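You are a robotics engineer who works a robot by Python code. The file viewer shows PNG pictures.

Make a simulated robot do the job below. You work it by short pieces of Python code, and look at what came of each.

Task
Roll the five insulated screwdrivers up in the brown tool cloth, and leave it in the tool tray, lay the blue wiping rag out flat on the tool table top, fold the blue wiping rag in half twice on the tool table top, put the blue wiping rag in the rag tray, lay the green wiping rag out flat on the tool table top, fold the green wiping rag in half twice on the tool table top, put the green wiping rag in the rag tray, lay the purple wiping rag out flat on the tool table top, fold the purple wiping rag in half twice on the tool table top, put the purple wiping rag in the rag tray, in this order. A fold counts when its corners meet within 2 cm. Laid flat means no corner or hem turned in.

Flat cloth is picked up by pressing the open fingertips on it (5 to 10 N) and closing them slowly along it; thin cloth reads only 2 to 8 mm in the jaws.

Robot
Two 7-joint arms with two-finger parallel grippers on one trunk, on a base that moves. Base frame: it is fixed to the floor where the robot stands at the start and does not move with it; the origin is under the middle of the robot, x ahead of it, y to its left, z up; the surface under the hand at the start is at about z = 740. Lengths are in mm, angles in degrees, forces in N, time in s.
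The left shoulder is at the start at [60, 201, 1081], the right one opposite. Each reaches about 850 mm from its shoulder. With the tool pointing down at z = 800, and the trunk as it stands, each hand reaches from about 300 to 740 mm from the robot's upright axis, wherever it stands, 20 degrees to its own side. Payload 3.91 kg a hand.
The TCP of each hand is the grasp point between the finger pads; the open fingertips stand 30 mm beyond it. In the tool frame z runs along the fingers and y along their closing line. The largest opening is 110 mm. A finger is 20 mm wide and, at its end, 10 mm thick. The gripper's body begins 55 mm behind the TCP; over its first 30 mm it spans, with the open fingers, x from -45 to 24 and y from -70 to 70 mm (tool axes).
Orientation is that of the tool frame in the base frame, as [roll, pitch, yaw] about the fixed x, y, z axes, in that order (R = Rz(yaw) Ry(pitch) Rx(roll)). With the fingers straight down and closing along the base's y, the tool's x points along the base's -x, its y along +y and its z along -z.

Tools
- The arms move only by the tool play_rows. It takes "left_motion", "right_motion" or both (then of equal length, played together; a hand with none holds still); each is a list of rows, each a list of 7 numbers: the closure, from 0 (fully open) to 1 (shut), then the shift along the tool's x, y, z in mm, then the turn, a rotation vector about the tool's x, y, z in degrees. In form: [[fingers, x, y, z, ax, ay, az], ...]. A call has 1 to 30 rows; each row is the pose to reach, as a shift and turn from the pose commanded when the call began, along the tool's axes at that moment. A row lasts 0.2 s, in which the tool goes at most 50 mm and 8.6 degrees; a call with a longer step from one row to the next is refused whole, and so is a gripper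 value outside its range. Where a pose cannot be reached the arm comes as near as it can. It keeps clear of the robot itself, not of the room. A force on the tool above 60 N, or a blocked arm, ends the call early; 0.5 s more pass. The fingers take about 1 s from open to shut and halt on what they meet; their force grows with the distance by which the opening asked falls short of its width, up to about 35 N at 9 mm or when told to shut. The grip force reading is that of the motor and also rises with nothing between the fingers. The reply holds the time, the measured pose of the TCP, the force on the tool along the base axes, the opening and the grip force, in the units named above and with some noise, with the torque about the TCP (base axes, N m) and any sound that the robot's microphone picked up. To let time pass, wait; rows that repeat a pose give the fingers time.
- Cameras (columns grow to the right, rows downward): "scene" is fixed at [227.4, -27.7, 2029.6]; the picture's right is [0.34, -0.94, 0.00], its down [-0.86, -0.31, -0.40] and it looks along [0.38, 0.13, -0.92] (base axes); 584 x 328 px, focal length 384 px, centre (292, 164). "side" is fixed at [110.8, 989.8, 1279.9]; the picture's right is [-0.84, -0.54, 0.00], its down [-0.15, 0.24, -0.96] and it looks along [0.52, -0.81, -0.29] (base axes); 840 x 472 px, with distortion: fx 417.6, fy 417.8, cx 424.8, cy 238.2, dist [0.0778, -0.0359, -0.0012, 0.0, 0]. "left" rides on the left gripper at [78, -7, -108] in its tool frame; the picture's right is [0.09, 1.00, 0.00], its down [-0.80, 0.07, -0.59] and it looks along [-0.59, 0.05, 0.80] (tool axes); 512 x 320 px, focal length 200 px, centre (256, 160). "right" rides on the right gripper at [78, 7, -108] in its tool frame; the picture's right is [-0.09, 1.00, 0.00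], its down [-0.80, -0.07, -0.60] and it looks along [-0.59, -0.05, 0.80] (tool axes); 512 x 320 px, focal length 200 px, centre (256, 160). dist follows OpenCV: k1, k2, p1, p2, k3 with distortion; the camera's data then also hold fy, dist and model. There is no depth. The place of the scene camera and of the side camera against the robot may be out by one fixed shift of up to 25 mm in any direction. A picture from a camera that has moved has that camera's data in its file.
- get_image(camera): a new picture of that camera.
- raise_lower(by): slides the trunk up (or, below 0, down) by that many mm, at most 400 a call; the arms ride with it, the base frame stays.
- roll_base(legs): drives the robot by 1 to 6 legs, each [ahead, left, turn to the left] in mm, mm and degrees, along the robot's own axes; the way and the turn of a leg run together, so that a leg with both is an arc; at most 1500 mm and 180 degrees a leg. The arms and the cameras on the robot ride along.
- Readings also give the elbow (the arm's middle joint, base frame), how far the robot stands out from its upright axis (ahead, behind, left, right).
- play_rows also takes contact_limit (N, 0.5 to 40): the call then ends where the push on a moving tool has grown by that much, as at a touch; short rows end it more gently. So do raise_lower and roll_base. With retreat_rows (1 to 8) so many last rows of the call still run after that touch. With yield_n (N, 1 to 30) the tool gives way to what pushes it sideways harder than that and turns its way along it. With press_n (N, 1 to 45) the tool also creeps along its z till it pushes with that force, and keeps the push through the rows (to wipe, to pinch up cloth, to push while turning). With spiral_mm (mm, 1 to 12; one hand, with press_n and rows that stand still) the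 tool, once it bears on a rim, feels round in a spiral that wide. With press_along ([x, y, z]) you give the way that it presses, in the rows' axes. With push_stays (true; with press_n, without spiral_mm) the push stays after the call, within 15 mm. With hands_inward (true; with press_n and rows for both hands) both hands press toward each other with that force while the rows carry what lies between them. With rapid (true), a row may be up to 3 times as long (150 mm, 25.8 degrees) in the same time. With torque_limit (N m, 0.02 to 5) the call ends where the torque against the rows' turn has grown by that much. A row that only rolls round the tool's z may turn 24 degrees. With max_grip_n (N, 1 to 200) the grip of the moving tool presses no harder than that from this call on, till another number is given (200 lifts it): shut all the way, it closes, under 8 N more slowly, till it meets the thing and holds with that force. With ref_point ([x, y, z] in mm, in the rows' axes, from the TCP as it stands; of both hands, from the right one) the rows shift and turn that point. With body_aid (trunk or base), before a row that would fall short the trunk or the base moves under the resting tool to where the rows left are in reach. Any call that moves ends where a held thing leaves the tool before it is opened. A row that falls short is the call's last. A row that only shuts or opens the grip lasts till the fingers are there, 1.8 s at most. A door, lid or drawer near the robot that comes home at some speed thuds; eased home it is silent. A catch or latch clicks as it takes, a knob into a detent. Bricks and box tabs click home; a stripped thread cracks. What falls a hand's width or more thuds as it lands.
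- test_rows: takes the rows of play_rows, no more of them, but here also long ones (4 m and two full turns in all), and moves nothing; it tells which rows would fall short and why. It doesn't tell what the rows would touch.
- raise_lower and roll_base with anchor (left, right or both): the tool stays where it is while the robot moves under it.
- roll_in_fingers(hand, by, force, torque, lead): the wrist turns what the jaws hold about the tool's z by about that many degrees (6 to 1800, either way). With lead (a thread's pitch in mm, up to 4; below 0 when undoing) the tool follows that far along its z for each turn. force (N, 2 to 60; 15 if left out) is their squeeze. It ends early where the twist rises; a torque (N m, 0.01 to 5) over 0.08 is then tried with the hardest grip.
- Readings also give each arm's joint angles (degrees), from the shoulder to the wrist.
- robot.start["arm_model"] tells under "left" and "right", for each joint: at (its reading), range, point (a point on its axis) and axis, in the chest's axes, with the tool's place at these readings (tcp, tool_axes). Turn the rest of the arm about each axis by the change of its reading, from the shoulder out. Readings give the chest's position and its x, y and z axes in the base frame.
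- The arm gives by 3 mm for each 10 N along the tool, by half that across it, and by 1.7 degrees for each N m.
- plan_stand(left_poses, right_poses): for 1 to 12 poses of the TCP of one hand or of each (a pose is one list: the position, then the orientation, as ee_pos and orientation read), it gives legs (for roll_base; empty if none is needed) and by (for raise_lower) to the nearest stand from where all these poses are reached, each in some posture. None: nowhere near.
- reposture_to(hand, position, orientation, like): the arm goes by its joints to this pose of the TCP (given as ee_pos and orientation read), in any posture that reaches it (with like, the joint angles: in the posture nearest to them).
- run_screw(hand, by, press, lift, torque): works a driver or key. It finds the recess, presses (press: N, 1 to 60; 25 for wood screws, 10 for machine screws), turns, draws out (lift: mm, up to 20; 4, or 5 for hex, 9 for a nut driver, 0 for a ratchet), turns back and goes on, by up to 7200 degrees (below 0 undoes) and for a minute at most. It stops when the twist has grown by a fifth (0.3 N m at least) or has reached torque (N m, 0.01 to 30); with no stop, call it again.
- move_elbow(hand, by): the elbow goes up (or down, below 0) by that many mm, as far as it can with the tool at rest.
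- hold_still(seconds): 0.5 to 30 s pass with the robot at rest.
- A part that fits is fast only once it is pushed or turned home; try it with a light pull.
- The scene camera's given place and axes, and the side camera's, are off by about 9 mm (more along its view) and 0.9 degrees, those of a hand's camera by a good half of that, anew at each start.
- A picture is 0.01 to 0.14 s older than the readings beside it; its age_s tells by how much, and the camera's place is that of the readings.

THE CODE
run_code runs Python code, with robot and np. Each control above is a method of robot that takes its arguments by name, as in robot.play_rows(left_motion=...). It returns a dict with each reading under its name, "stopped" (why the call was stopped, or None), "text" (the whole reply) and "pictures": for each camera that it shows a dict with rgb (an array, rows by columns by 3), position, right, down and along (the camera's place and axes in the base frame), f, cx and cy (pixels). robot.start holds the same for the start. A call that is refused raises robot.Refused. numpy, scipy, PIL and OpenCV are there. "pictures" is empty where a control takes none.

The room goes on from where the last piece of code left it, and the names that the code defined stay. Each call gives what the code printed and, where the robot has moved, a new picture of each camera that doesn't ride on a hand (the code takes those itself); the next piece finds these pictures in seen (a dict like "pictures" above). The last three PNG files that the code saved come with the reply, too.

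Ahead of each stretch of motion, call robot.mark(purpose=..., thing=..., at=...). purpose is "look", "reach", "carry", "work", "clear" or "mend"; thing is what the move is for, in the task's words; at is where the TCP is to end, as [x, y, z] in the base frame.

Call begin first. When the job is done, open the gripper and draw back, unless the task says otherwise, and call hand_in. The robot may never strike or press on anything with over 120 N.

Request:
begin()

```text
The code runs in /workdir/runs/start0.
time: 0.0
left_ee_pos: [382.2, 385.1, 1000.3]
left_orientation: [180.0, 0.0, -180.0]
left_wrist_force: [0.2, -0.6, -0.1]
left_moment: [0.02, 0.0, 0.02]
left_width: 110.2
left_grasp_force: 0.0
left_joint angles: [16.8, 12.7, -6.0, 106.2, -21.1, 55.1, -11.3]
left_elbow: [130.7, 339.1, 1385.3]
right_ee_pos: [375.7, -8.4, 1150.1]
right_orientation: [179.9, -0.2, -180.0]
right_wrist_force: [0.4, 0.6, 0.6]
right_moment: [-0.01, 0.01, 0.0]
right_width: 110.0
right_grasp_force: 0.0
right_joint angles: [-33.3, 23.0, 10.4, 90.0, -18.6, 82.0, 48.3]
right_elbow: [168.8, -239.3, 1397.9]
trunk travel left (down, up): [-525.0, 65.0]
robot x, y, heading: [-3.2, -0.3, 0.1]
stands out: [431.0, 287.0, 455.0, 311.0]
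chest position: [2.2, -1.2, 1082.4]
chest axes: [[1.0, 0.0, -0.0007], [0.0, 1.0, -0.0004], [0.0007, 0.0004, 1.0]]
at 0 s; pictures: scene, side
```

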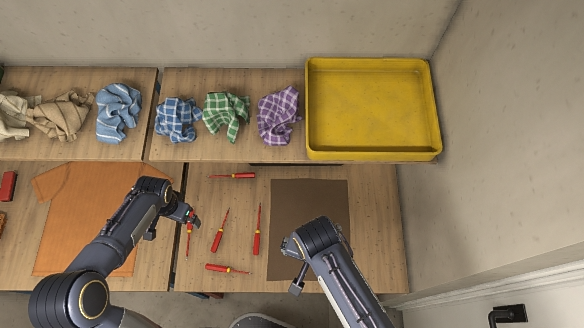

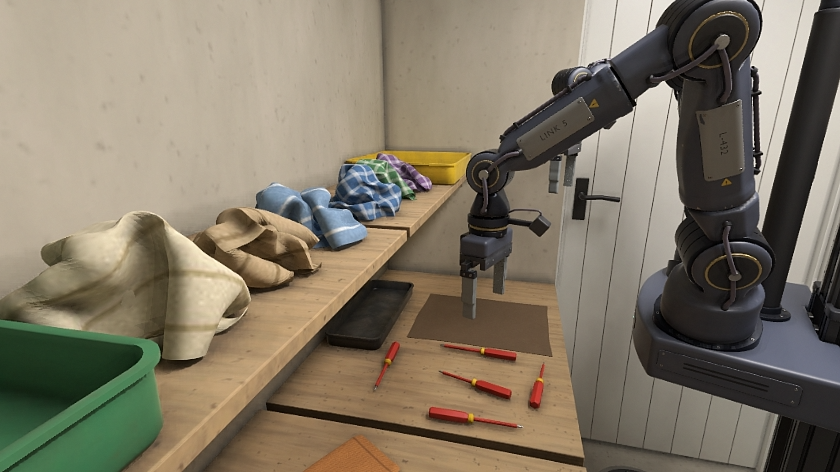

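```python
import numpy as np, cv2, os
from PIL import Image
print(robot.start.keys())
for k,v in robot.start.items():
    if k not in ('pictures','text'): print(k, v)
P=robot.start['pictures']
for k,v in P.items():
    print(k,{a:(b if a!='rgb' else b.shape) for a,b in v.items()})
def save(img,name,s=1):
    im=Image.fromarray(np.asarray(img).astype(np.uint8))
    if s!=1: im=im.resize((int(im.width*s),int(im.height*s)),Image.LANCZOS)
    im.save(name)
save(P['scene']['rgb'],'scene0.png',3)
save(P['side']['rgb'],'side0.png',2)
```

```text
dict_keys(['stopped', 'text', 'time', 'left_ee_pos', 'left_orientation', 'left_wrist_force', 'left_moment', 'left_width', 'left_grasp_force', 'left_joint angles', 'left_elbow', 'right_ee_pos', 'right_orientation', 'right_wrist_force', 'right_moment', 'right_width', 'right_grasp_force', 'right_joint angles', 'right_elbow', 'trunk travel left (down, up)', 'robot x, y, heading', 'stands out', 'chest position', 'chest axes', 'pictures', 'arm_model'])
stopped None
time 0.0
left_ee_pos [382.2, 385.1, 1000.3]
left_orientation [180.0, 0.0, -180.0]
left_wrist_force [0.2, -0.6, -0.1]
left_moment [0.02, 0.0, 0.02]
left_width 110.2
left_grasp_force 0.0
left_joint angles [16.8, 12.7, -6.0, 106.2, -21.1, 55.1, -11.3]
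left_elbow [130.7, 339.1, 1385.3]
right_ee_pos [375.7, -8.4, 1150.1]
right_orientation [179.9, -0.2, -180.0]
right_wrist_force [0.4, 0.6, 0.6]
right_moment [-0.01, 0.01, 0.0]
right_width 110.0
right_grasp_force 0.0
right_joint angles [-33.3, 23.0, 10.4, 90.0, -18.6, 82.0, 48.3]
right_elbow [168.8, -239.3, 1397.9]
trunk travel left (down, up) [-525.0, 65.0]
robot x, y, heading [-3.2, -0.3, 0.1]
stands out [431.0, 287.0, 455.0, 311.0]
chest position [2.2, -1.2, 1082.4]
chest axes [[1.0, 0.0, -0.0007], [0.0, 1.0, -0.0004], [0.0007, 0.0004, 1.0]]
arm_model {'left': {'at': [16.8, 12.67, -5.99, 106.22, -21.07, 55.12, -11.33], 'range': [[-129.0, 129.0], [-84.0, 118.0], [-147.0, 147.0], [2.0, 152.0], [-164.0, 164.0], [-115.0, 115.0], [-172.0, 172.0]], 'point': [[59.3, 145.9, -152.1], [59.2, 201.0, -0.9], [80.5, 240.9, 89.9], [130.0, 334.1, 301.7], [210.3, 350.2, 244.6], [381.1, 384.4, 123.4], [381.1, 384.4, 53.4]], 'axis': [[-0.0007, 0.3425, 0.9395], [-0.2887, 0.8994, -0.3281], [-0.2094, -0.3938, -0.8951], [-0.3847, 0.8747, -0.2948], [-0.8048, -0.1613, 0.5713], [-0.1964, 0.9805, 0.0002], [-0.0007, -0.0004, 1.0]], 'slides': [False, False, False, False, False, False, False], 'tcp': [381.2, 384.5, -81.6], 'tool_axes': [[-1.0, 0.0, -0.0007], [0.0, 1.0, 0.0004], [0.0007, 0.0004, -1.0]]}, 'right': {'at': [-33.26, 23.0, 10.41, 89.96, -18.64, 82.05, 48.34], 'range': [[-129.0, 129.0], [-84.0, 118.0], [-147.0, 147.0], [2.0, 152.0], [-164.0, 164.0], [-115.0, 115.0], [-172.0, 172.0]], 'point': [[59.3, -146.6, -152.2], [59.2, -201.8, -1.0], [92.3, -213.4, 94.1], [169.4, -240.6, 316.2], [235.2, -166.7, 302.4], [374.8, -9.7, 273.2], [374.8, -9.6, 203.2]], 'axis': [[0.0007, 0.3433, -0.9393], [-0.5487, 0.7853, 0.2866], [0.3261, -0.1147, 0.9384], [-0.6787, 0.6625, 0.3168], [0.6583, 0.7401, -0.1375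], [-0.7472, 0.6646, 0.0002], [0.0004, 0.0007, -1.0]], 'slides': [False, False, False, False, False, False, False], 'tcp': [374.9, -9.5, 68.2], 'tool_axes': [[-1.0, -0.0001, -0.0004], [-0.0001, 1.0, 0.0007], [0.0004, 0.0007, -1.0]]}}
scene {'position': array([ 227.4,  -27.7, 2029.6]), 'right': array([ 0.3351, -0.9422,  0.    ]), 'down': array([-0.8643, -0.3074, -0.3982]), 'along': array([ 0.3752,  0.1334, -0.9173]), 'f': 383.8, 'cx': 292.0, 'cy': 164.0, 'age_s': 0.121, 'rgb': (328, 584, 3)}
right {'position': array([ 299. ,   -1.4, 1259.2]), 'right': array([ 8.720e-02,  9.962e-01, -1.000e-04]), 'down': array([ 0.8007, -0.07  ,  0.595 ]), 'along': array([ 0.5927, -0.0519, -0.8038]), 'f': 199.5, 'cx': 256.0, 'cy': 160.0, 'age_s': 0.119, 'rgb': (320, 512, 3)}
left {'position': array([ 305.6,  377.7, 1109.9]), 'right': array([-8.840e-02,  9.961e-01,  5.000e-04]), 'down': array([0.8013, 0.0708, 0.5939]), 'along': array([ 0.5916,  0.0529, -0.8045]), 'f': 199.5, 'cx': 256.0, 'cy': 160.0, 'age_s': 0.096, 'rgb': (320, 512, 3)}
side {'position': array([ 110.8,  989.8, 1279.9]), 'right': array([-0.8406, -0.5416,  0.    ]), 'down': array([-0.1545,  0.2398, -0.9585]), 'along': array([ 0.5191, -0.8057, -0.2852]), 'f': 417.6, 'cx': 424.8, 'cy': 238.2, 'fy': 417.8, 'dist': array([ 0.0778, -0.0359, -0.0012,  0.    ,  0.    ]), 'model': 'radial', 'age_s': 0.116, 'rgb': (472, 840, 3)}
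at 0 s; pictures: scene0.png, side0.png
```

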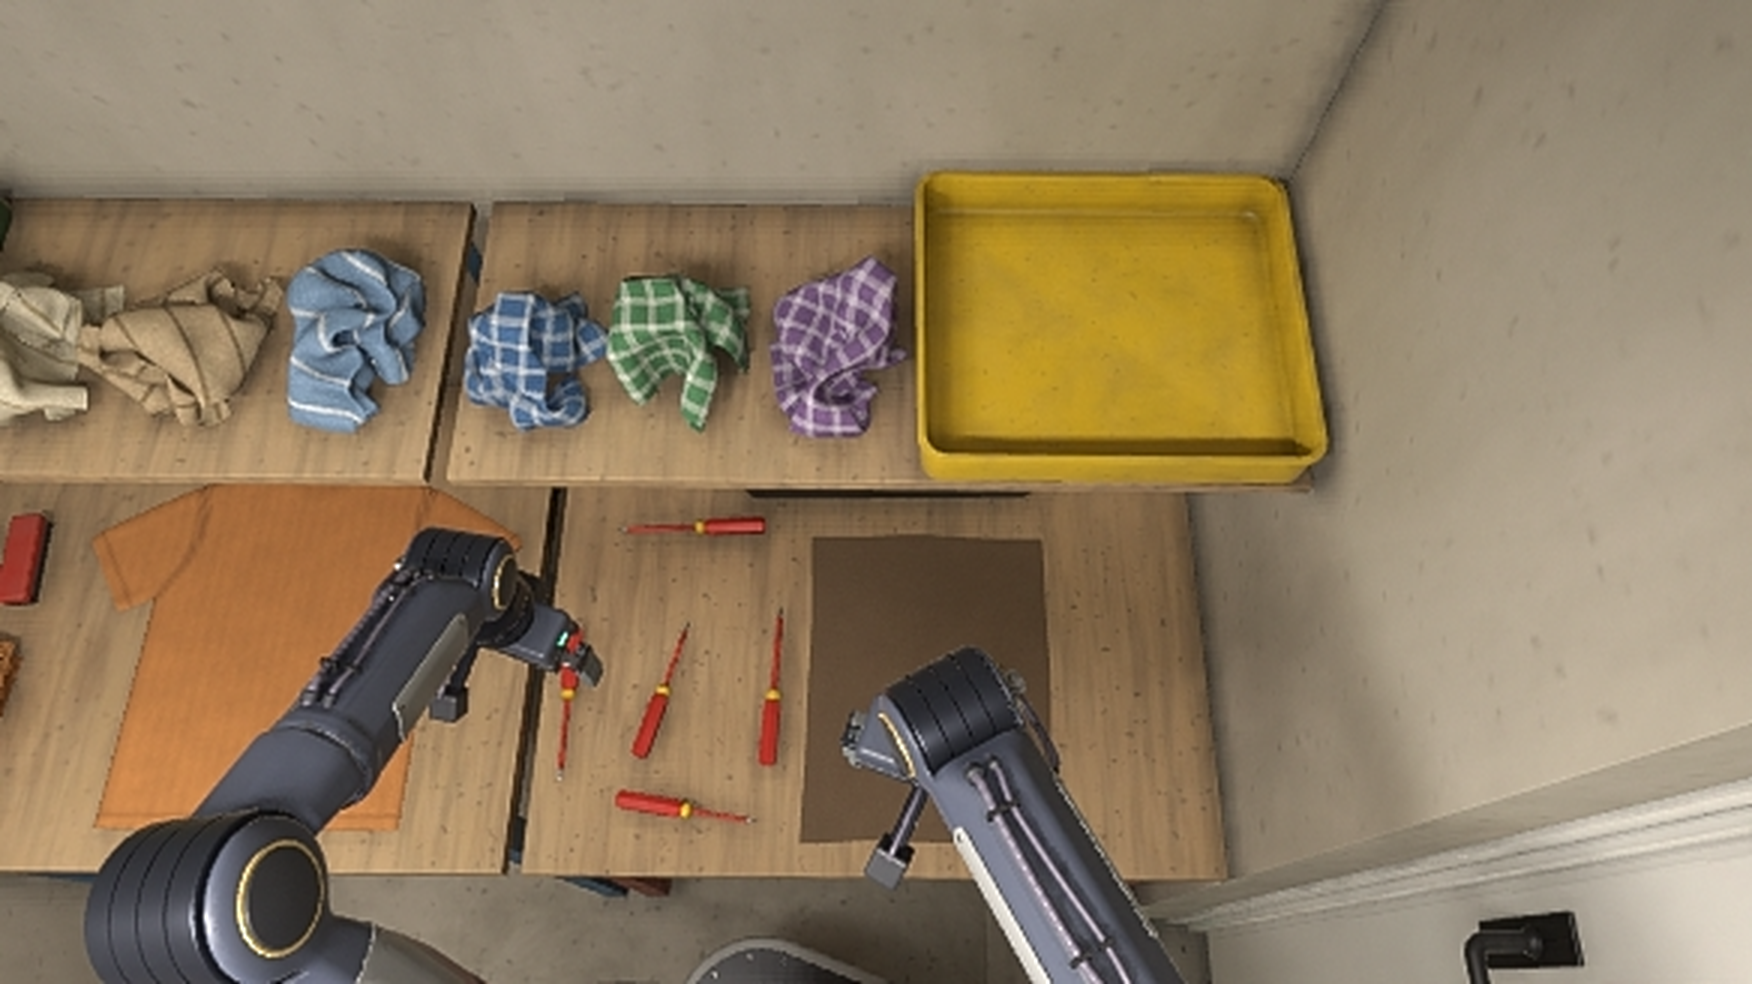

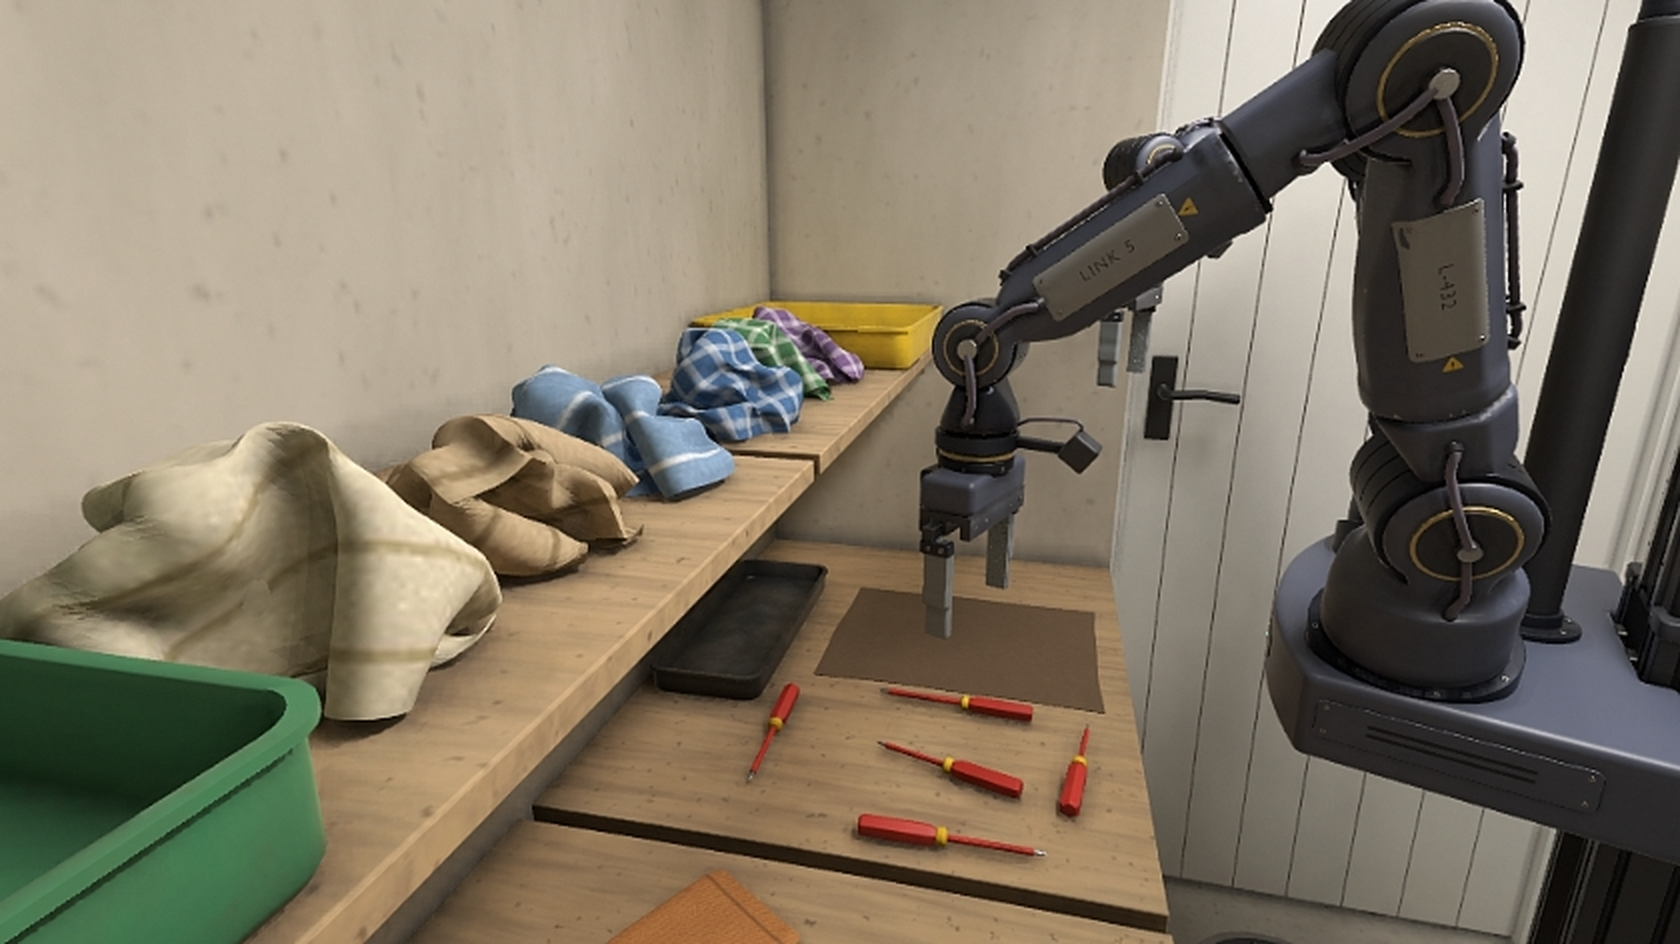

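```python
save(P['left']['rgb'],'left0.png',3)
save(P['right']['rgb'],'right0.png',3)
print(robot.start['text'])
help(robot)
```

```text
time: 0.0
left_ee_pos: [382.2, 385.1, 1000.3]
left_orientation: [180.0, 0.0, -180.0]
left_wrist_force: [0.2, -0.6, -0.1]
left_moment: [0.02, 0.0, 0.02]
left_width: 110.2
left_grasp_force: 0.0
left_joint angles: [16.8, 12.7, -6.0, 106.2, -21.1, 55.1, -11.3]
left_elbow: [130.7, 339.1, 1385.3]
right_ee_pos: [375.7, -8.4, 1150.1]
right_orientation: [179.9, -0.2, -180.0]
right_wrist_force: [0.4, 0.6, 0.6]
right_moment: [-0.01, 0.01, 0.0]
right_width: 110.0
right_grasp_force: 0.0
right_joint angles: [-33.3, 23.0, 10.4, 90.0, -18.6, 82.0, 48.3]
right_elbow: [168.8, -239.3, 1397.9]
trunk travel left (down, up): [-525.0, 65.0]
robot x, y, heading: [-3.2, -0.3, 0.1]
stands out: [431.0, 287.0, 455.0, 311.0]
chest position: [2.2, -1.2, 1082.4]
chest axes: [[1.0, 0.0, -0.0007], [0.0, 1.0, -0.0004], [0.0007, 0.0004, 1.0]]
Help on Robot in module __main__ object:

class Robot(builtins.object)
 |  Methods defined here:
 |
 |  __getattr__(self, name)
 |
 |  __init__(self)
 |      Initialize self.  See help(type(self)) for accurate signature.
 |
 |  ----------------------------------------------------------------------
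 |  Data descriptors defined here:
 |
 |  __dict__
 |      dictionary for instance variables
 |
 |  __weakref__
 |      list of weak references to the object
 |
 |  ----------------------------------------------------------------------
 |  Data and other attributes defined here:
 |
 |  Refused = <class '__main__.Refused'>
at 0 s; pictures: left0.png, right0.png
```

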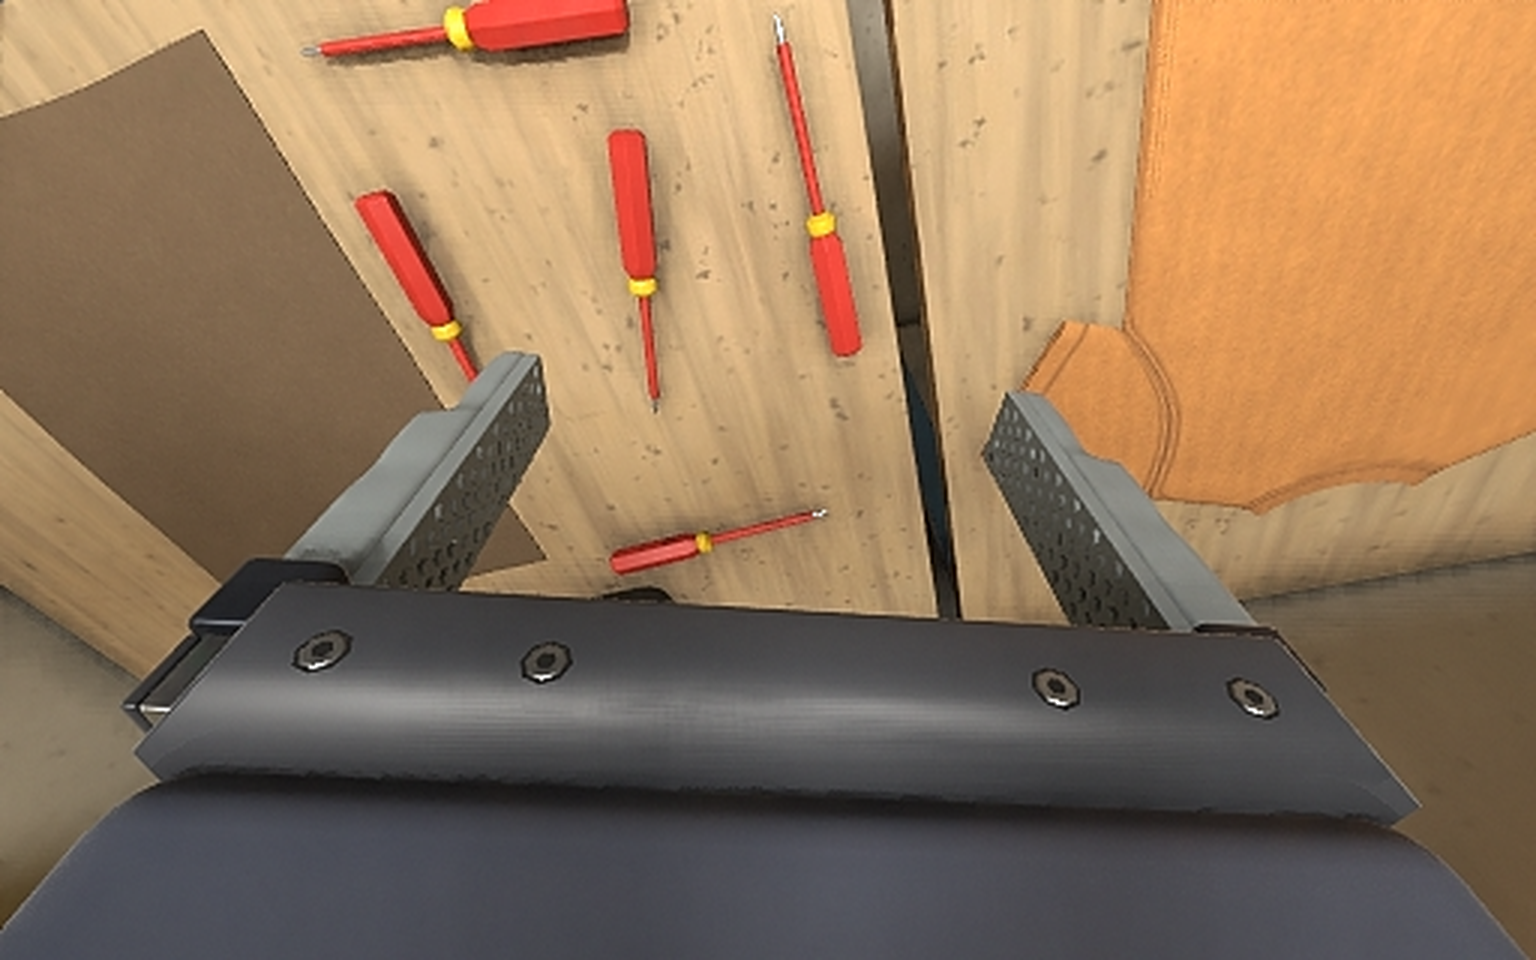

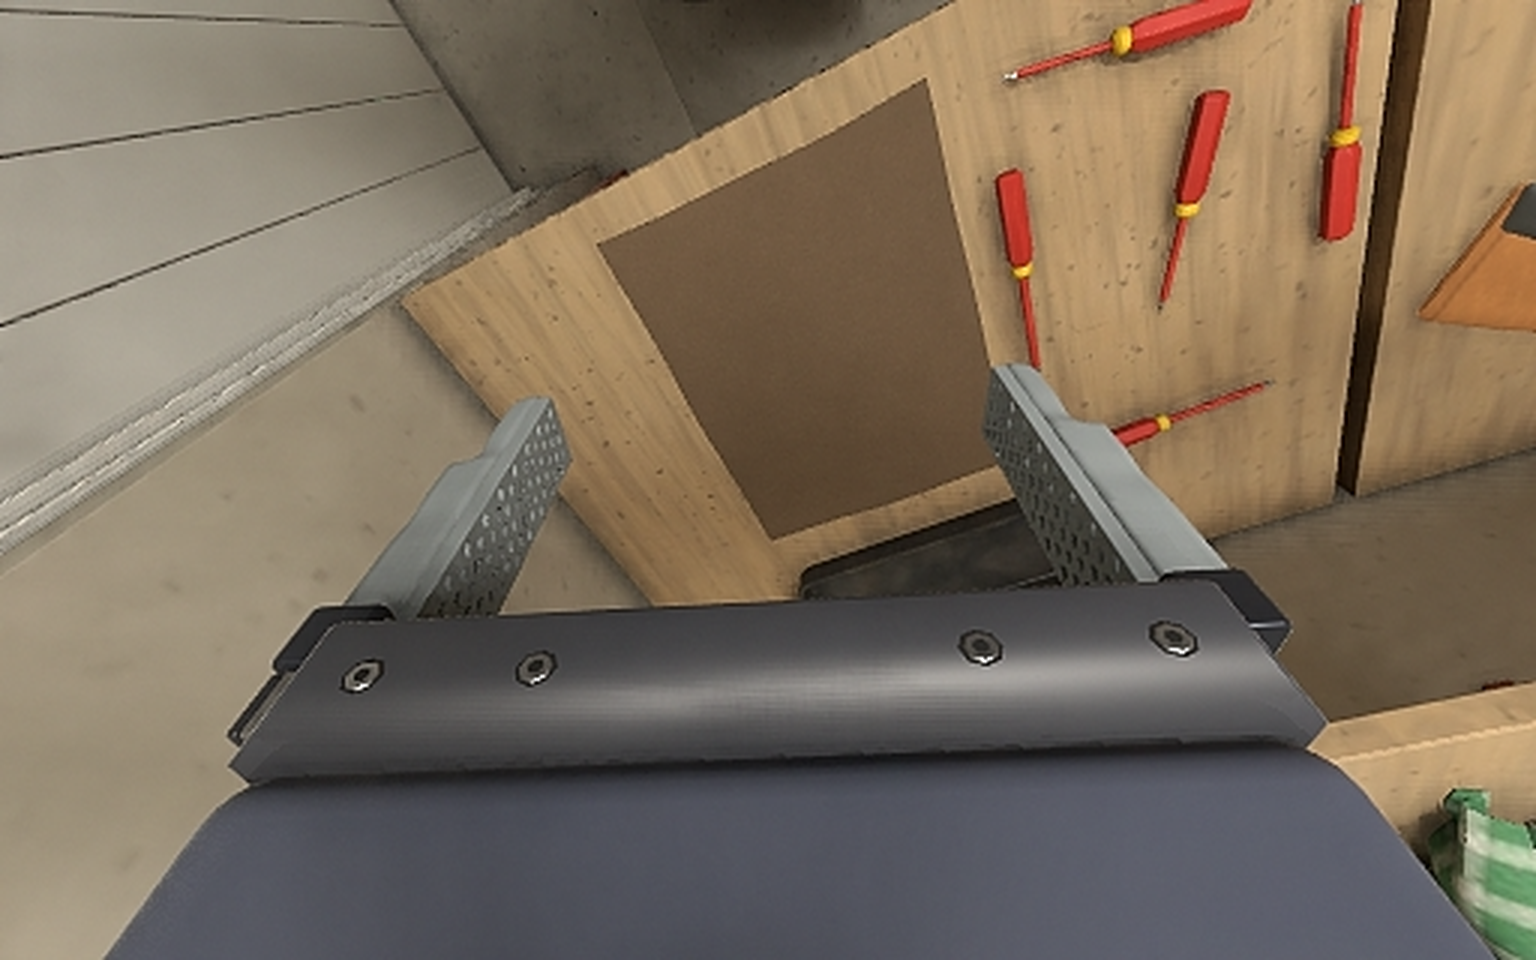

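```python
from scipy.spatial.transform import Rotation as Rot
np.set_printoptions(precision=1,suppress=True,linewidth=160)
def ray(c,u,v):
    fx=c['f'];fy=c.get('fy',fx)
    if 'dist' in c and c['dist'] is not None:
        K=np.array([[fx,0,c['cx']],[0,fy,c['cy']],[0,0,1.]])
        x,y=cv2.undistortPoints(np.array([[[u,v]]],float),K,np.array(c['dist'],float))[0,0]
    else: x,y=(u-c['cx'])/fx,(v-c['cy'])/fy
    d=np.array(c['along'])+x*np.array(c['right'])+y*np.array(c['down'])
    return np.array(c['position'],float),d/np.linalg.norm(d)
def onz(c,u,v,z):
    o,d=ray(c,u,v); return o+d*(z-o[2])/d[2]
def proj(c,p):
    p=np.atleast_2d(np.array(p,float))-np.array(c['position'])
    q=np.stack([p@np.array(c['right']),p@np.array(c['down']),p@np.array(c['along'])],1)
    fx=c['f'];fy=c.get('fy',fx)
    x=q[:,0]/q[:,2];y=q[:,1]/q[:,2]
    if 'dist' in c and c['dist'] is not None:
        k1,k2,p1,p2,k3=c['dist'];r2=x*x+y*y;rad=1+k1*r2+k2*r2*r2+k3*r2**3
        x,y=x*rad+2*p1*x*y+p2*(r2+2*x*x),y*rad+p1*(r2+2*y*y)+2*p2*x*y
    return np.stack([x*fx+c['cx'],y*fy+c['cy']],1)
def tri(*obs):
    A=np.zeros((3,3));b=np.zeros(3);R=[]
    for c,u,v in obs:
        o,d=ray(c,u,v);M=np.eye(3)-np.outer(d,d);A+=M;b+=M@o;R.append((o,M))
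    p=np.linalg.solve(A,b)
    return p,[round(float(np.linalg.norm(M@(p-o))),1) for o,M in R]
TH=np.radians(19.58)
U=np.array([np.cos(TH),np.sin(TH),0]);V=np.array([-np.sin(TH),np.cos(TH),0]);Z=np.array([0,0,1.])
def T(p): p=np.array(p,float); return np.stack([p@U,p@V,p@Z],-1)
def B(p): p=np.array(p,float); return p[...,0:1]*U+p[...,1:2]*V+p[...,2:3]*Z
sc,si,lf,rt=P['scene'],P['side'],P['left'],P['right']
def s3(c,x,y): return (c,(x+.5)/3-.5,(y+.5)/3-.5)
def s2(c,x,y): return (c,(x+.5)/2-.5,(y+.5)/2-.5)
pts={
'cloth NL':[s3(sc,801,842),s2(si,1104,712),s3(lf,204,30),s3(rt,927,78)],
'cloth FL':[s3(sc,812,537),s2(si,815,673),s3(lf,546,560)],
'cloth FR':[s3(sc,1042,541),s2(si,861,588),s3(rt,772,541)],
'cloth NR':[s2(si,1094,613),s3(rt,596,243)],
'collarA':[s3(sc,773,695),s2(si,966,703),s3(lf,446,331),s3(rt,1022,270)],
'collarB':[s3(sc,663,691),s2(si,948,764),s3(lf,643,286),s3(rt,1186,210)],
'collarC':[s3(sc,568,694),s2(si,942,835),s3(lf,820,224),s3(rt,1346,136)],
'collarD':[s3(sc,685,810),s2(si,1080,760),s3(lf,458,27),s3(rt,1122,40)],
'collarE':[s3(sc,700,527),s2(si,776,724),s3(lf,704,543),s3(rt,1163,423)],
'table NR':[s3(sc,1227,880),s2(si,1112,570),s3(rt,401,301)],
'table NL':[s3(sc,524,874),s2(si,1166,915)],
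'table FL':[s2(si,534,806),s3(rt,1338,487)],
'shelf NL':[s3(sc,447,478),s2(si,822,458)],
'shelf2 NR':[s3(sc,425,478),s2(si,812,464)],
}
for k,o in pts.items():
    p,e=tri(*o); print(k,T(p),e,[T(onz(*x,740 if 'collar' not in k else 750))[:2] for x in o])
```

```text
cloth NL [347.8 -13.4 741.1] [9.4, 3.7, 6.3, 5.7] [array([354.3, -20.4]), array([346.4,  -8.7]), array([341.2, -15.4]), array([349.6,  -7.7])]
cloth FL [705.4 -21.6 738.7] [3.4, 8.5, 7.1] [array([707.2, -24.3]), array([695.3, -14.6]), array([712.2, -19.4])]
cloth FR [ 703.6 -296.8  737.7] [3.9, 7.1, 8.1] [array([ 702. , -300.3]), array([ 694.9, -281.4]), array([ 711.3, -294.4])]
cloth NR [ 345.8 -292.4  732.3] [1.3, 1.3] [array([ 345.9, -275. ]), array([ 346.2, -289.9])]
collarA [508.   20.5 750.2] [7.4, 6.9, 1.5, 6.4] [array([512.5,  14.7]), array([501.7,  27.1]), array([506.9,  19.3]), array([511.9,  26.5])]
collarB [513.2 146.7 751.9] [8.9, 4.8, 4.3, 6.0] [array([517.1, 138.9]), array([508.6, 146.3]), array([511.4, 150.1]), array([518.4, 153.5])]
collarC [506.4 254.4 754.7] [11.8, 5.3, 7.1, 5.2] [array([513.7, 245.6]), array([501.8, 251.1]), array([503.5, 260.5]), array([512.4, 263.4])]
collarD [379.5 111.1 755.6] [9.0, 2.9, 6.4, 4.4] [array([386.5, 105.4]), array([377.1, 106.7]), array([372.7, 110.6]), array([382.8, 117.8])]
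collarE [711.8 117.6 754. ] [9.3, 9.5, 5.7, 6.1] [array([716.1, 109.4]), array([703.1, 118.5]), array([719. , 120.5]), array([721. , 125.2])]
table NR [ 313.4 -479.1  729.5] [2.8, 6.1, 3.9] [array([ 315.2, -475.3]), array([ 310.5, -447.7]), array([ 315.8, -474.6])]
table NL [317.8 277.6 732.7] [4.3, 4.3] [array([321.3, 274.5]), array([315.2, 286.8])]
table FL [888.  293.  746.2] [0.0, 0.0] [array([893.2, 286. ]), array([895.4, 297.8])]
shelf NL [ 612.   273.3 1106.9] [7.3, 7.3] [array([784.9, 425.6]), array([  955. , -1013.3])]
shelf2 NR [ 613.5  293.  1106.6] [6.0, 6.0] [array([784.9, 452.7]), array([ 964.2, -955.3])]
at 0 s; pictures: none, as the robot has not moved
```

```python
print(os.cpu_count())
def crop(c,x0,y0,x1,y1,s,name,grid=10,pts=None,gamma=1.0):
    img=c['rgb'] if isinstance(c,dict) else c
    x0,y0=max(0,int(x0)),max(0,int(y0));x1,y1=min(img.shape[1],int(x1)),min(img.shape[0],int(y1))
    im=cv2.resize(np.ascontiguousarray(img[y0:y1,x0:x1]).astype(np.uint8),None,fx=s,fy=s,interpolation=cv2.INTER_CUBIC)
    if gamma!=1: im=(255*(im/255.)**gamma).astype(np.uint8)
    if grid:
        for x in range((x0//grid+1)*grid,x1,grid):
            X=int((x-x0+.5)*s); cv2.line(im,(X,0),(X,8),(255,255,0),1); cv2.putText(im,str(x),(X-12,20),0,.38,(255,255,0),1)
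        for y in range((y0//grid+1)*grid,y1,grid):
            Y=int((y-y0+.5)*s); cv2.line(im,(0,Y),(8,Y),(255,255,0),1); cv2.putText(im,str(y),(10,Y+4),0,.38,(255,255,0),1)
    if pts is not None:
        for p in pts:
            cv2.circle(im,(int((p[0]-x0+.5)*s),int((p[1]-y0+.5)*s)),3,(0,255,255),-1)
    if name: Image.fromarray(im).save(name)
    return im
crop(si,300,250,600,450,5,'a.png',gamma=.7)
crop(si,320,130,500,250,8,'b.png')
crop(sc,140,50,450,175,5,'c.png')
for nm,o in {'tray NL':s2(si,757,682),'tray FL':s2(si,653,668),'tray NR':s2(si,828,566),'tray FR':s2(si,738,560),'trayNLbot':s2(si,757,699)}.items():
    print(nm,[T(onz(*o,z)) for z in (740,765)])
print([T(onz(*s3(sc,x,y),765)) for x,y in [(747,494),(1030,495)]])
print([T(onz(*s3(rt,x,y),765)) for x,y in [(803,570),(1015,503)]])
print('base front',[T(onz(*s3(sc,770,940),z)) for z in (200,300,400)])
print('yellow',[T(onz(*s3(sc,x,y),1165)) for x,y in [(918,172),(1290,176),(1330,462),(918,458)]])
print('shelf',[T(onz(*s3(sc,x,y),1100)) for x,y in [(447,478),(493,203),(1313,488),(915,482)]])
print('rags',[T(onz(*s3(sc,x,y),1150)) for x,y in [(530,350),(675,340),(835,350)]])
```

```text
2
tray NL [array([759.5,  22.5, 740. ]), array([744.5,  62.9, 765. ])]
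tray FL [array([900.2,  19. , 740. ]), array([878.7,  59.6, 765. ])]
tray NR [array([ 767.6, -355.4,  740. ]), array([ 752.3, -297.5,  765. ])]
tray FR [array([ 923. , -346.4,  740. ]), array([ 900.4, -288.9,  765. ])]
trayNLbot [array([746.6,  59.2, 740. ]), array([732.2,  97.9, 765. ])]
[array([752.6,  53.2, 765. ]), array([ 751.3, -285.4,  765. ])]
[array([ 746.4, -271.2,  765. ]), array([748.2, -29.5, 765. ])]
base front [array([276.8,  56.2, 200. ]), array([272.9,  47.6, 300. ]), array([268.9,  38.9, 400. ])]
yellow [array([ 906.2, -140.6, 1165. ]), array([ 901.6, -486.4, 1165. ]), array([ 608.3, -477.6, 1165. ]), array([ 612. , -136.4, 1165. ])]
shelf [array([ 623. ,  278.3, 1100. ]), array([ 921. ,  277.1, 1100. ]), array([ 613.3, -486.8, 1100. ]), array([ 619.1, -135.9, 1100. ])]
rags [array([ 724.1,  203.1, 1150. ]), array([ 734.2,   76.2, 1150. ]), array([ 724. ,  -65.4, 1150. ])]
at 0 s; pictures: a.png, b.png, c.png
```

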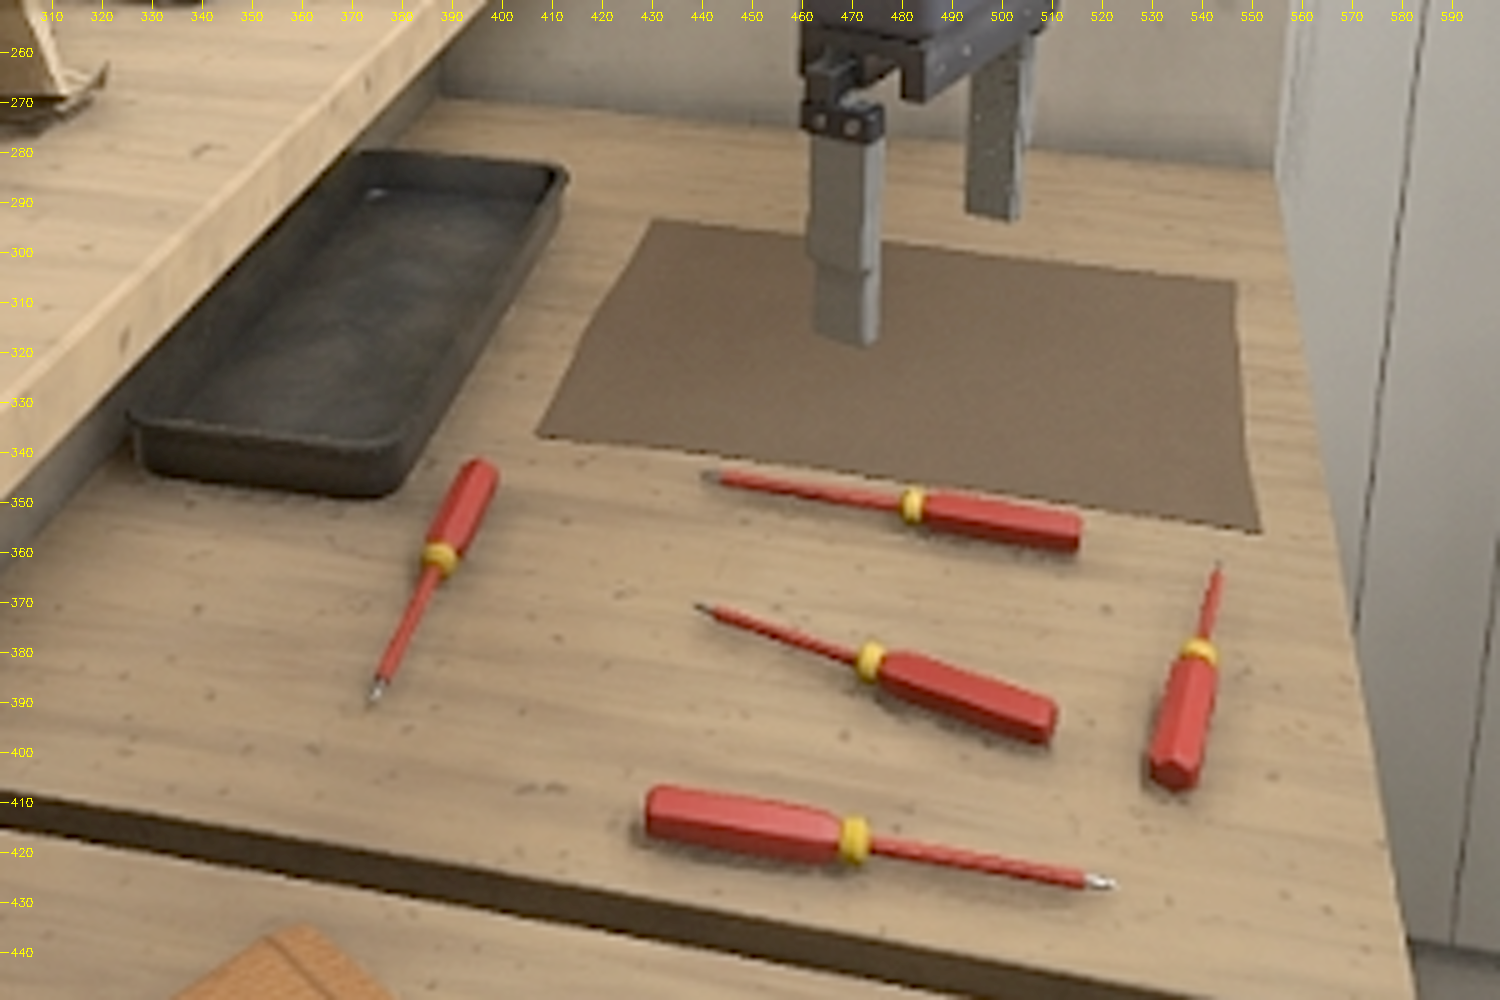

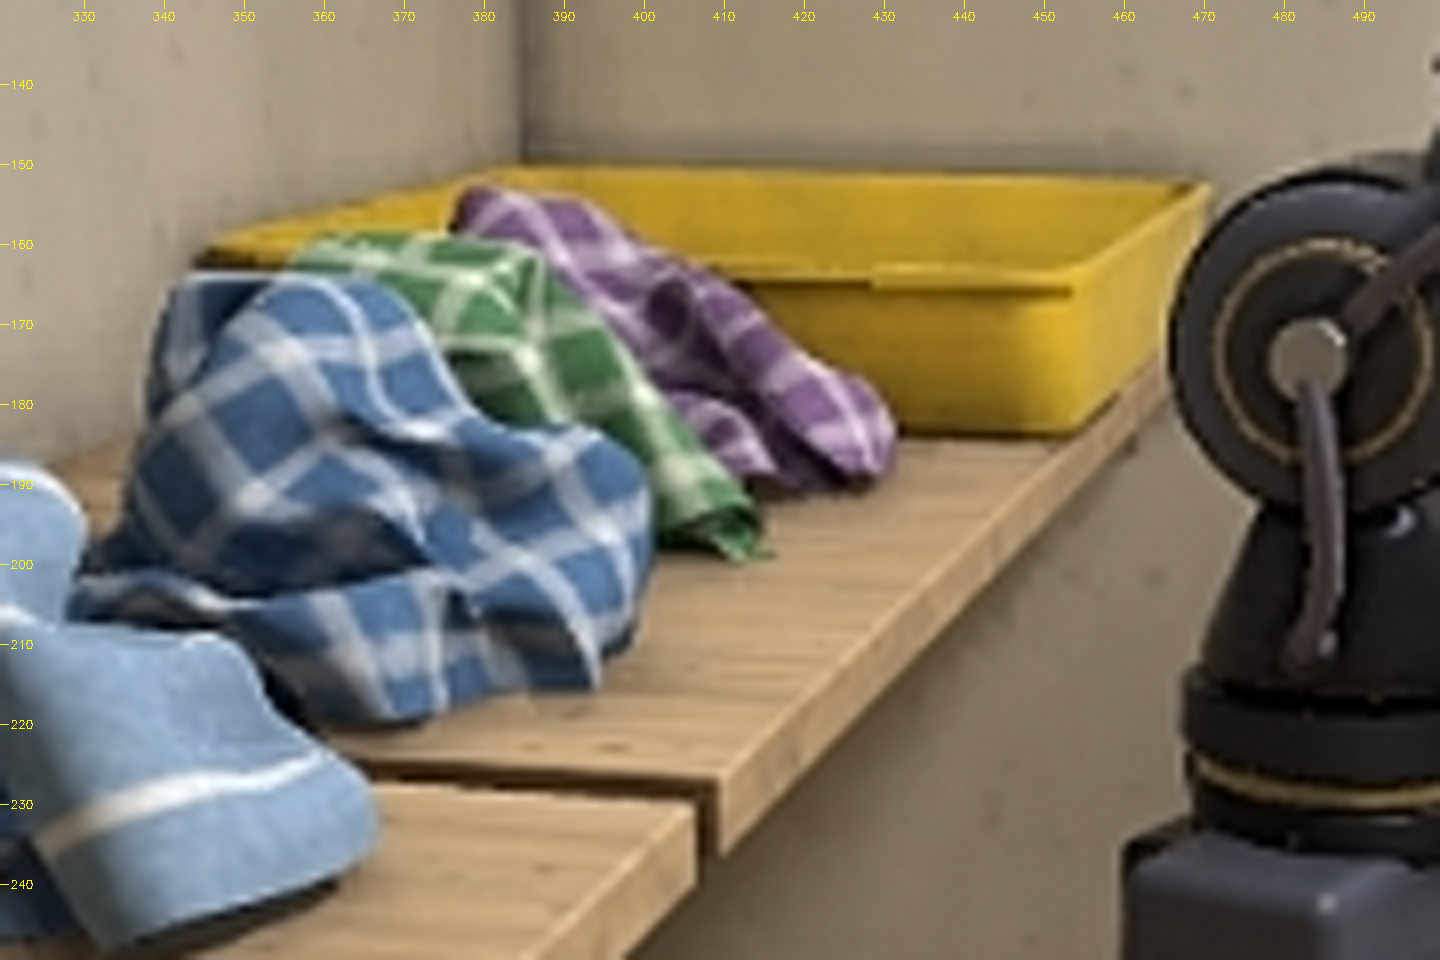

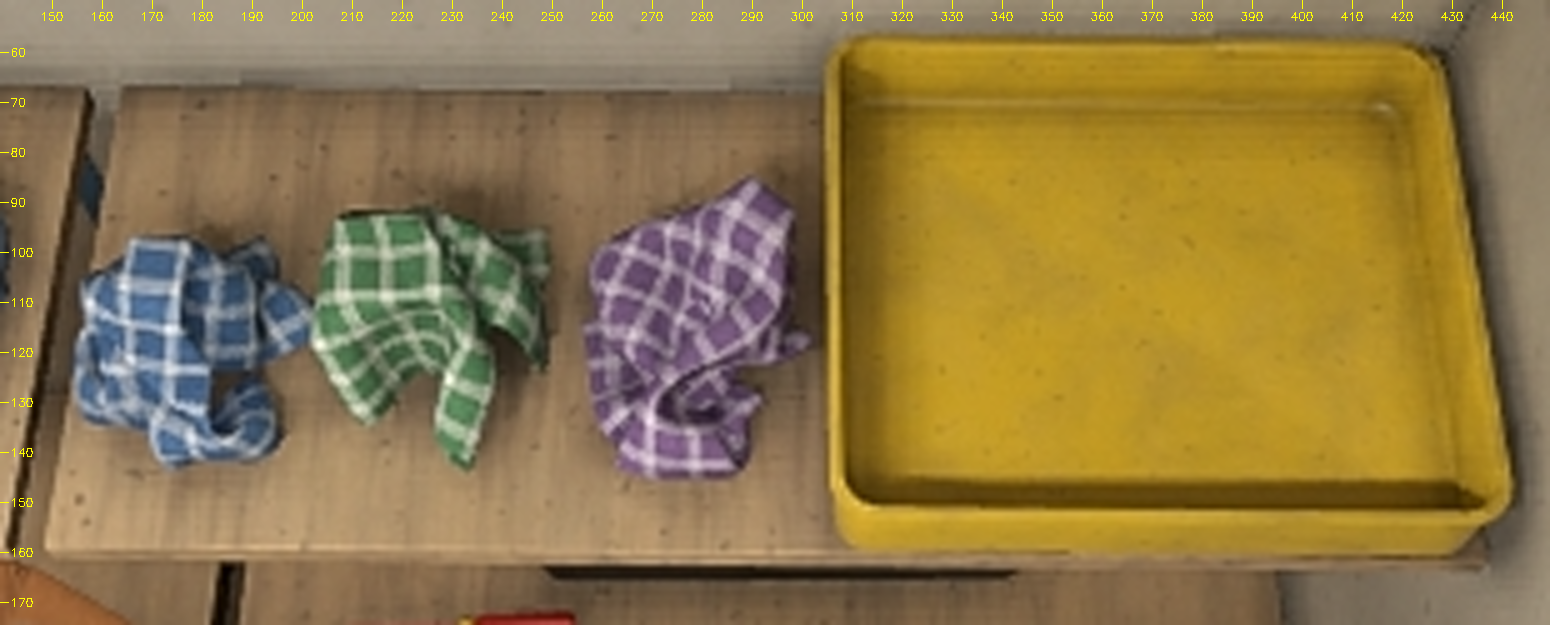

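```python
def Rof(o): return Rot.from_euler('xyz',o,degrees=True).as_matrix()
def pose(r,h): return np.array(r[h+'_ee_pos'],float),Rof(r[h+'_orientation'])
ims=[]
for h in ('left','right'):
    p,R=pose(robot.start,h)
    tp=np.array([[x,y,30] for x in (-10,10) for y in (-65,-55,55,65)])
    px=proj(P[h],p+tp@R.T); print(h,px)
    a=crop(P[h],150,105,210,165,10,None,pts=px);b=crop(P[h],310,105,370,165,10,None,pts=px)
    ims.append(np.hstack([a,b]))
Image.fromarray(np.vstack(ims)).save('a.png')
def blobs(c,kind='y',mina=3):
    im=c['rgb'].astype(float);r,g,b=im[...,0],im[...,1],im[...,2]
    if kind=='y': m=(r>130)&(g>0.68*r)&(b<0.45*g)
    else: m=(r>110)&(g<0.5*r)&(b<0.5*r)
    n,l,st,ce=cv2.connectedComponentsWithStats(m.astype(np.uint8))
    return [(np.round(ce[i],1),st[i,4]) for i in range(1,n) if st[i,4]>=mina],l
for k in P: print(k,[b for b in blobs(P[k])[0] if b[1]<300])
```

```text
left [[175.1 138.1]
 [187.7 139.1]
 [321.1 149.1]
 [332.8 150. ]
 [171.  114.9]
 [184.6 116. ]
 [328.3 127.7]
 [340.9 128.7]]
right [[179.4 149.9]
 [191.1 149. ]
 [324.9 139.2]
 [337.5 138.3]
 [171.3 128.5]
 [183.9 127.5]
 [328.  116.1]
 [341.7 115. ]]
scene [(array([305. , 125.5]), np.int32(6)), (array([189.3, 231.4]), np.int32(7)), (array([228.8, 269.8]), np.int32(4))]
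right [(array([373.5,  12.9]), np.int32(39)), (array([448.2,  45. ]), np.int32(35)), (array([394.7,  69.8]), np.int32(24)), (array([340.5,  90.3]), np.int32(12)), (array([387.3, 140.1]), np.int32(11))]
left [(array([152. ,   9.8]), np.int32(68)), (array([273.3,  74.5]), np.int32(62)), (array([214. ,  95.7]), np.int32(43)), (array([148.8, 110.3]), np.int32(35)), (array([234.2, 180.2]), np.int32(22))]
side [(array([364. , 157.5]), np.int32(83)), (array([481.6, 350.6]), np.int32(9)), (array([387.8, 360.8]), np.int32(12)), (array([538.8, 378.7]), np.int32(6)), (array([473.1, 381.7]), np.int32(13)), (array([470.8, 417. ]), np.int32(28))]
at 0 s; pictures: a.png
```

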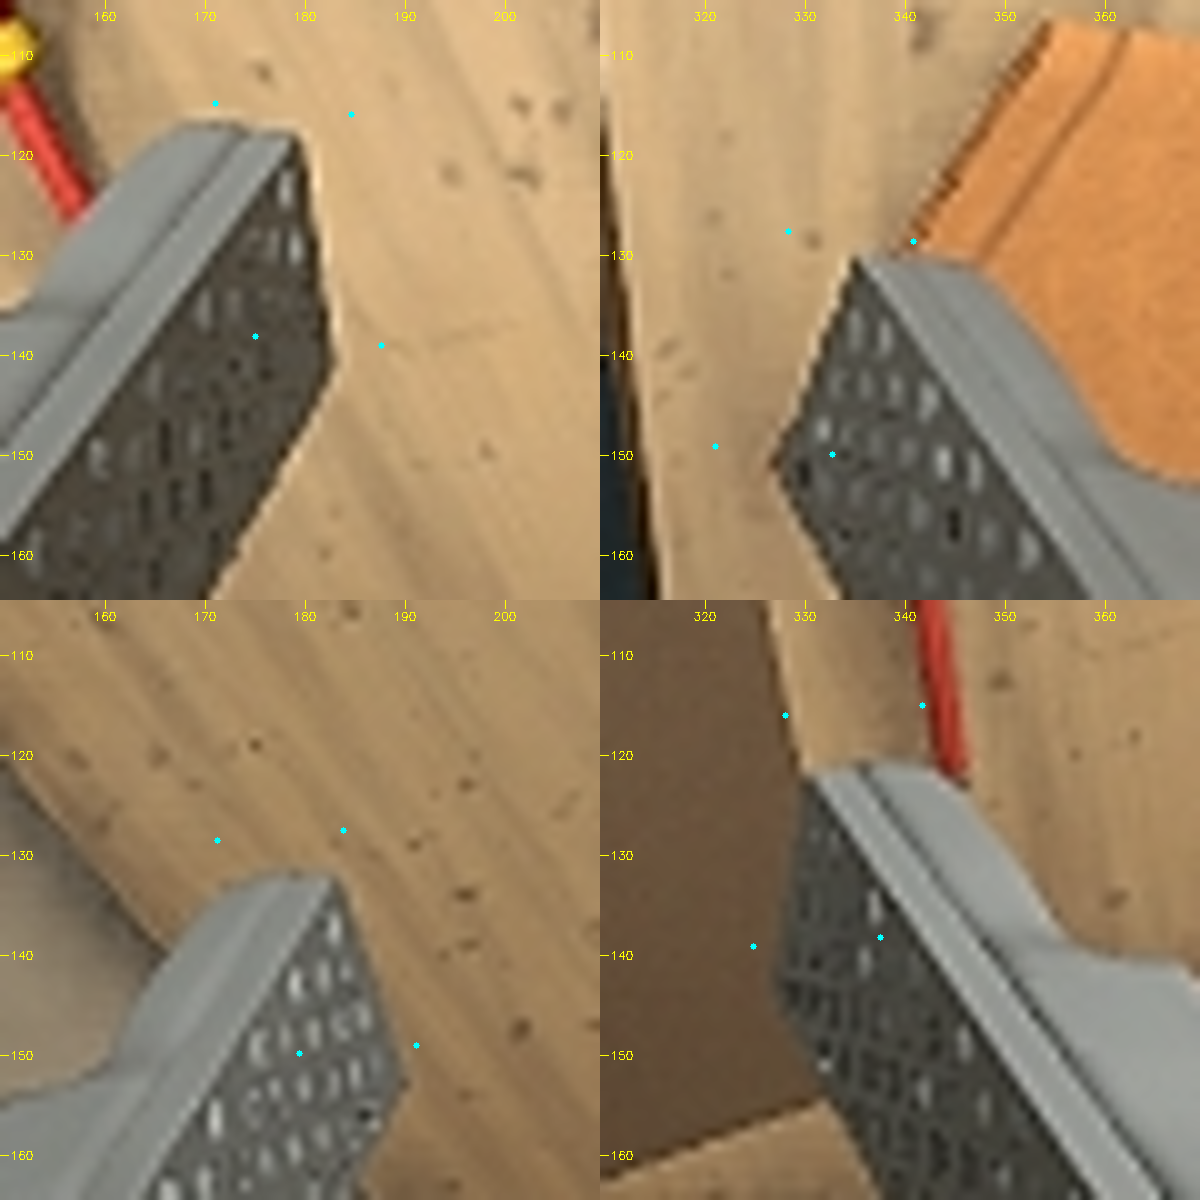

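```python
crop(sc,165,165,420,300,6,'a.png')
crop(lf,50,0,400,200,4.5,'b.png')
crop(rt,125,0,512,205,4,'c.png')
```

```text
at 0 s; pictures: a.png, b.png, c.png
```

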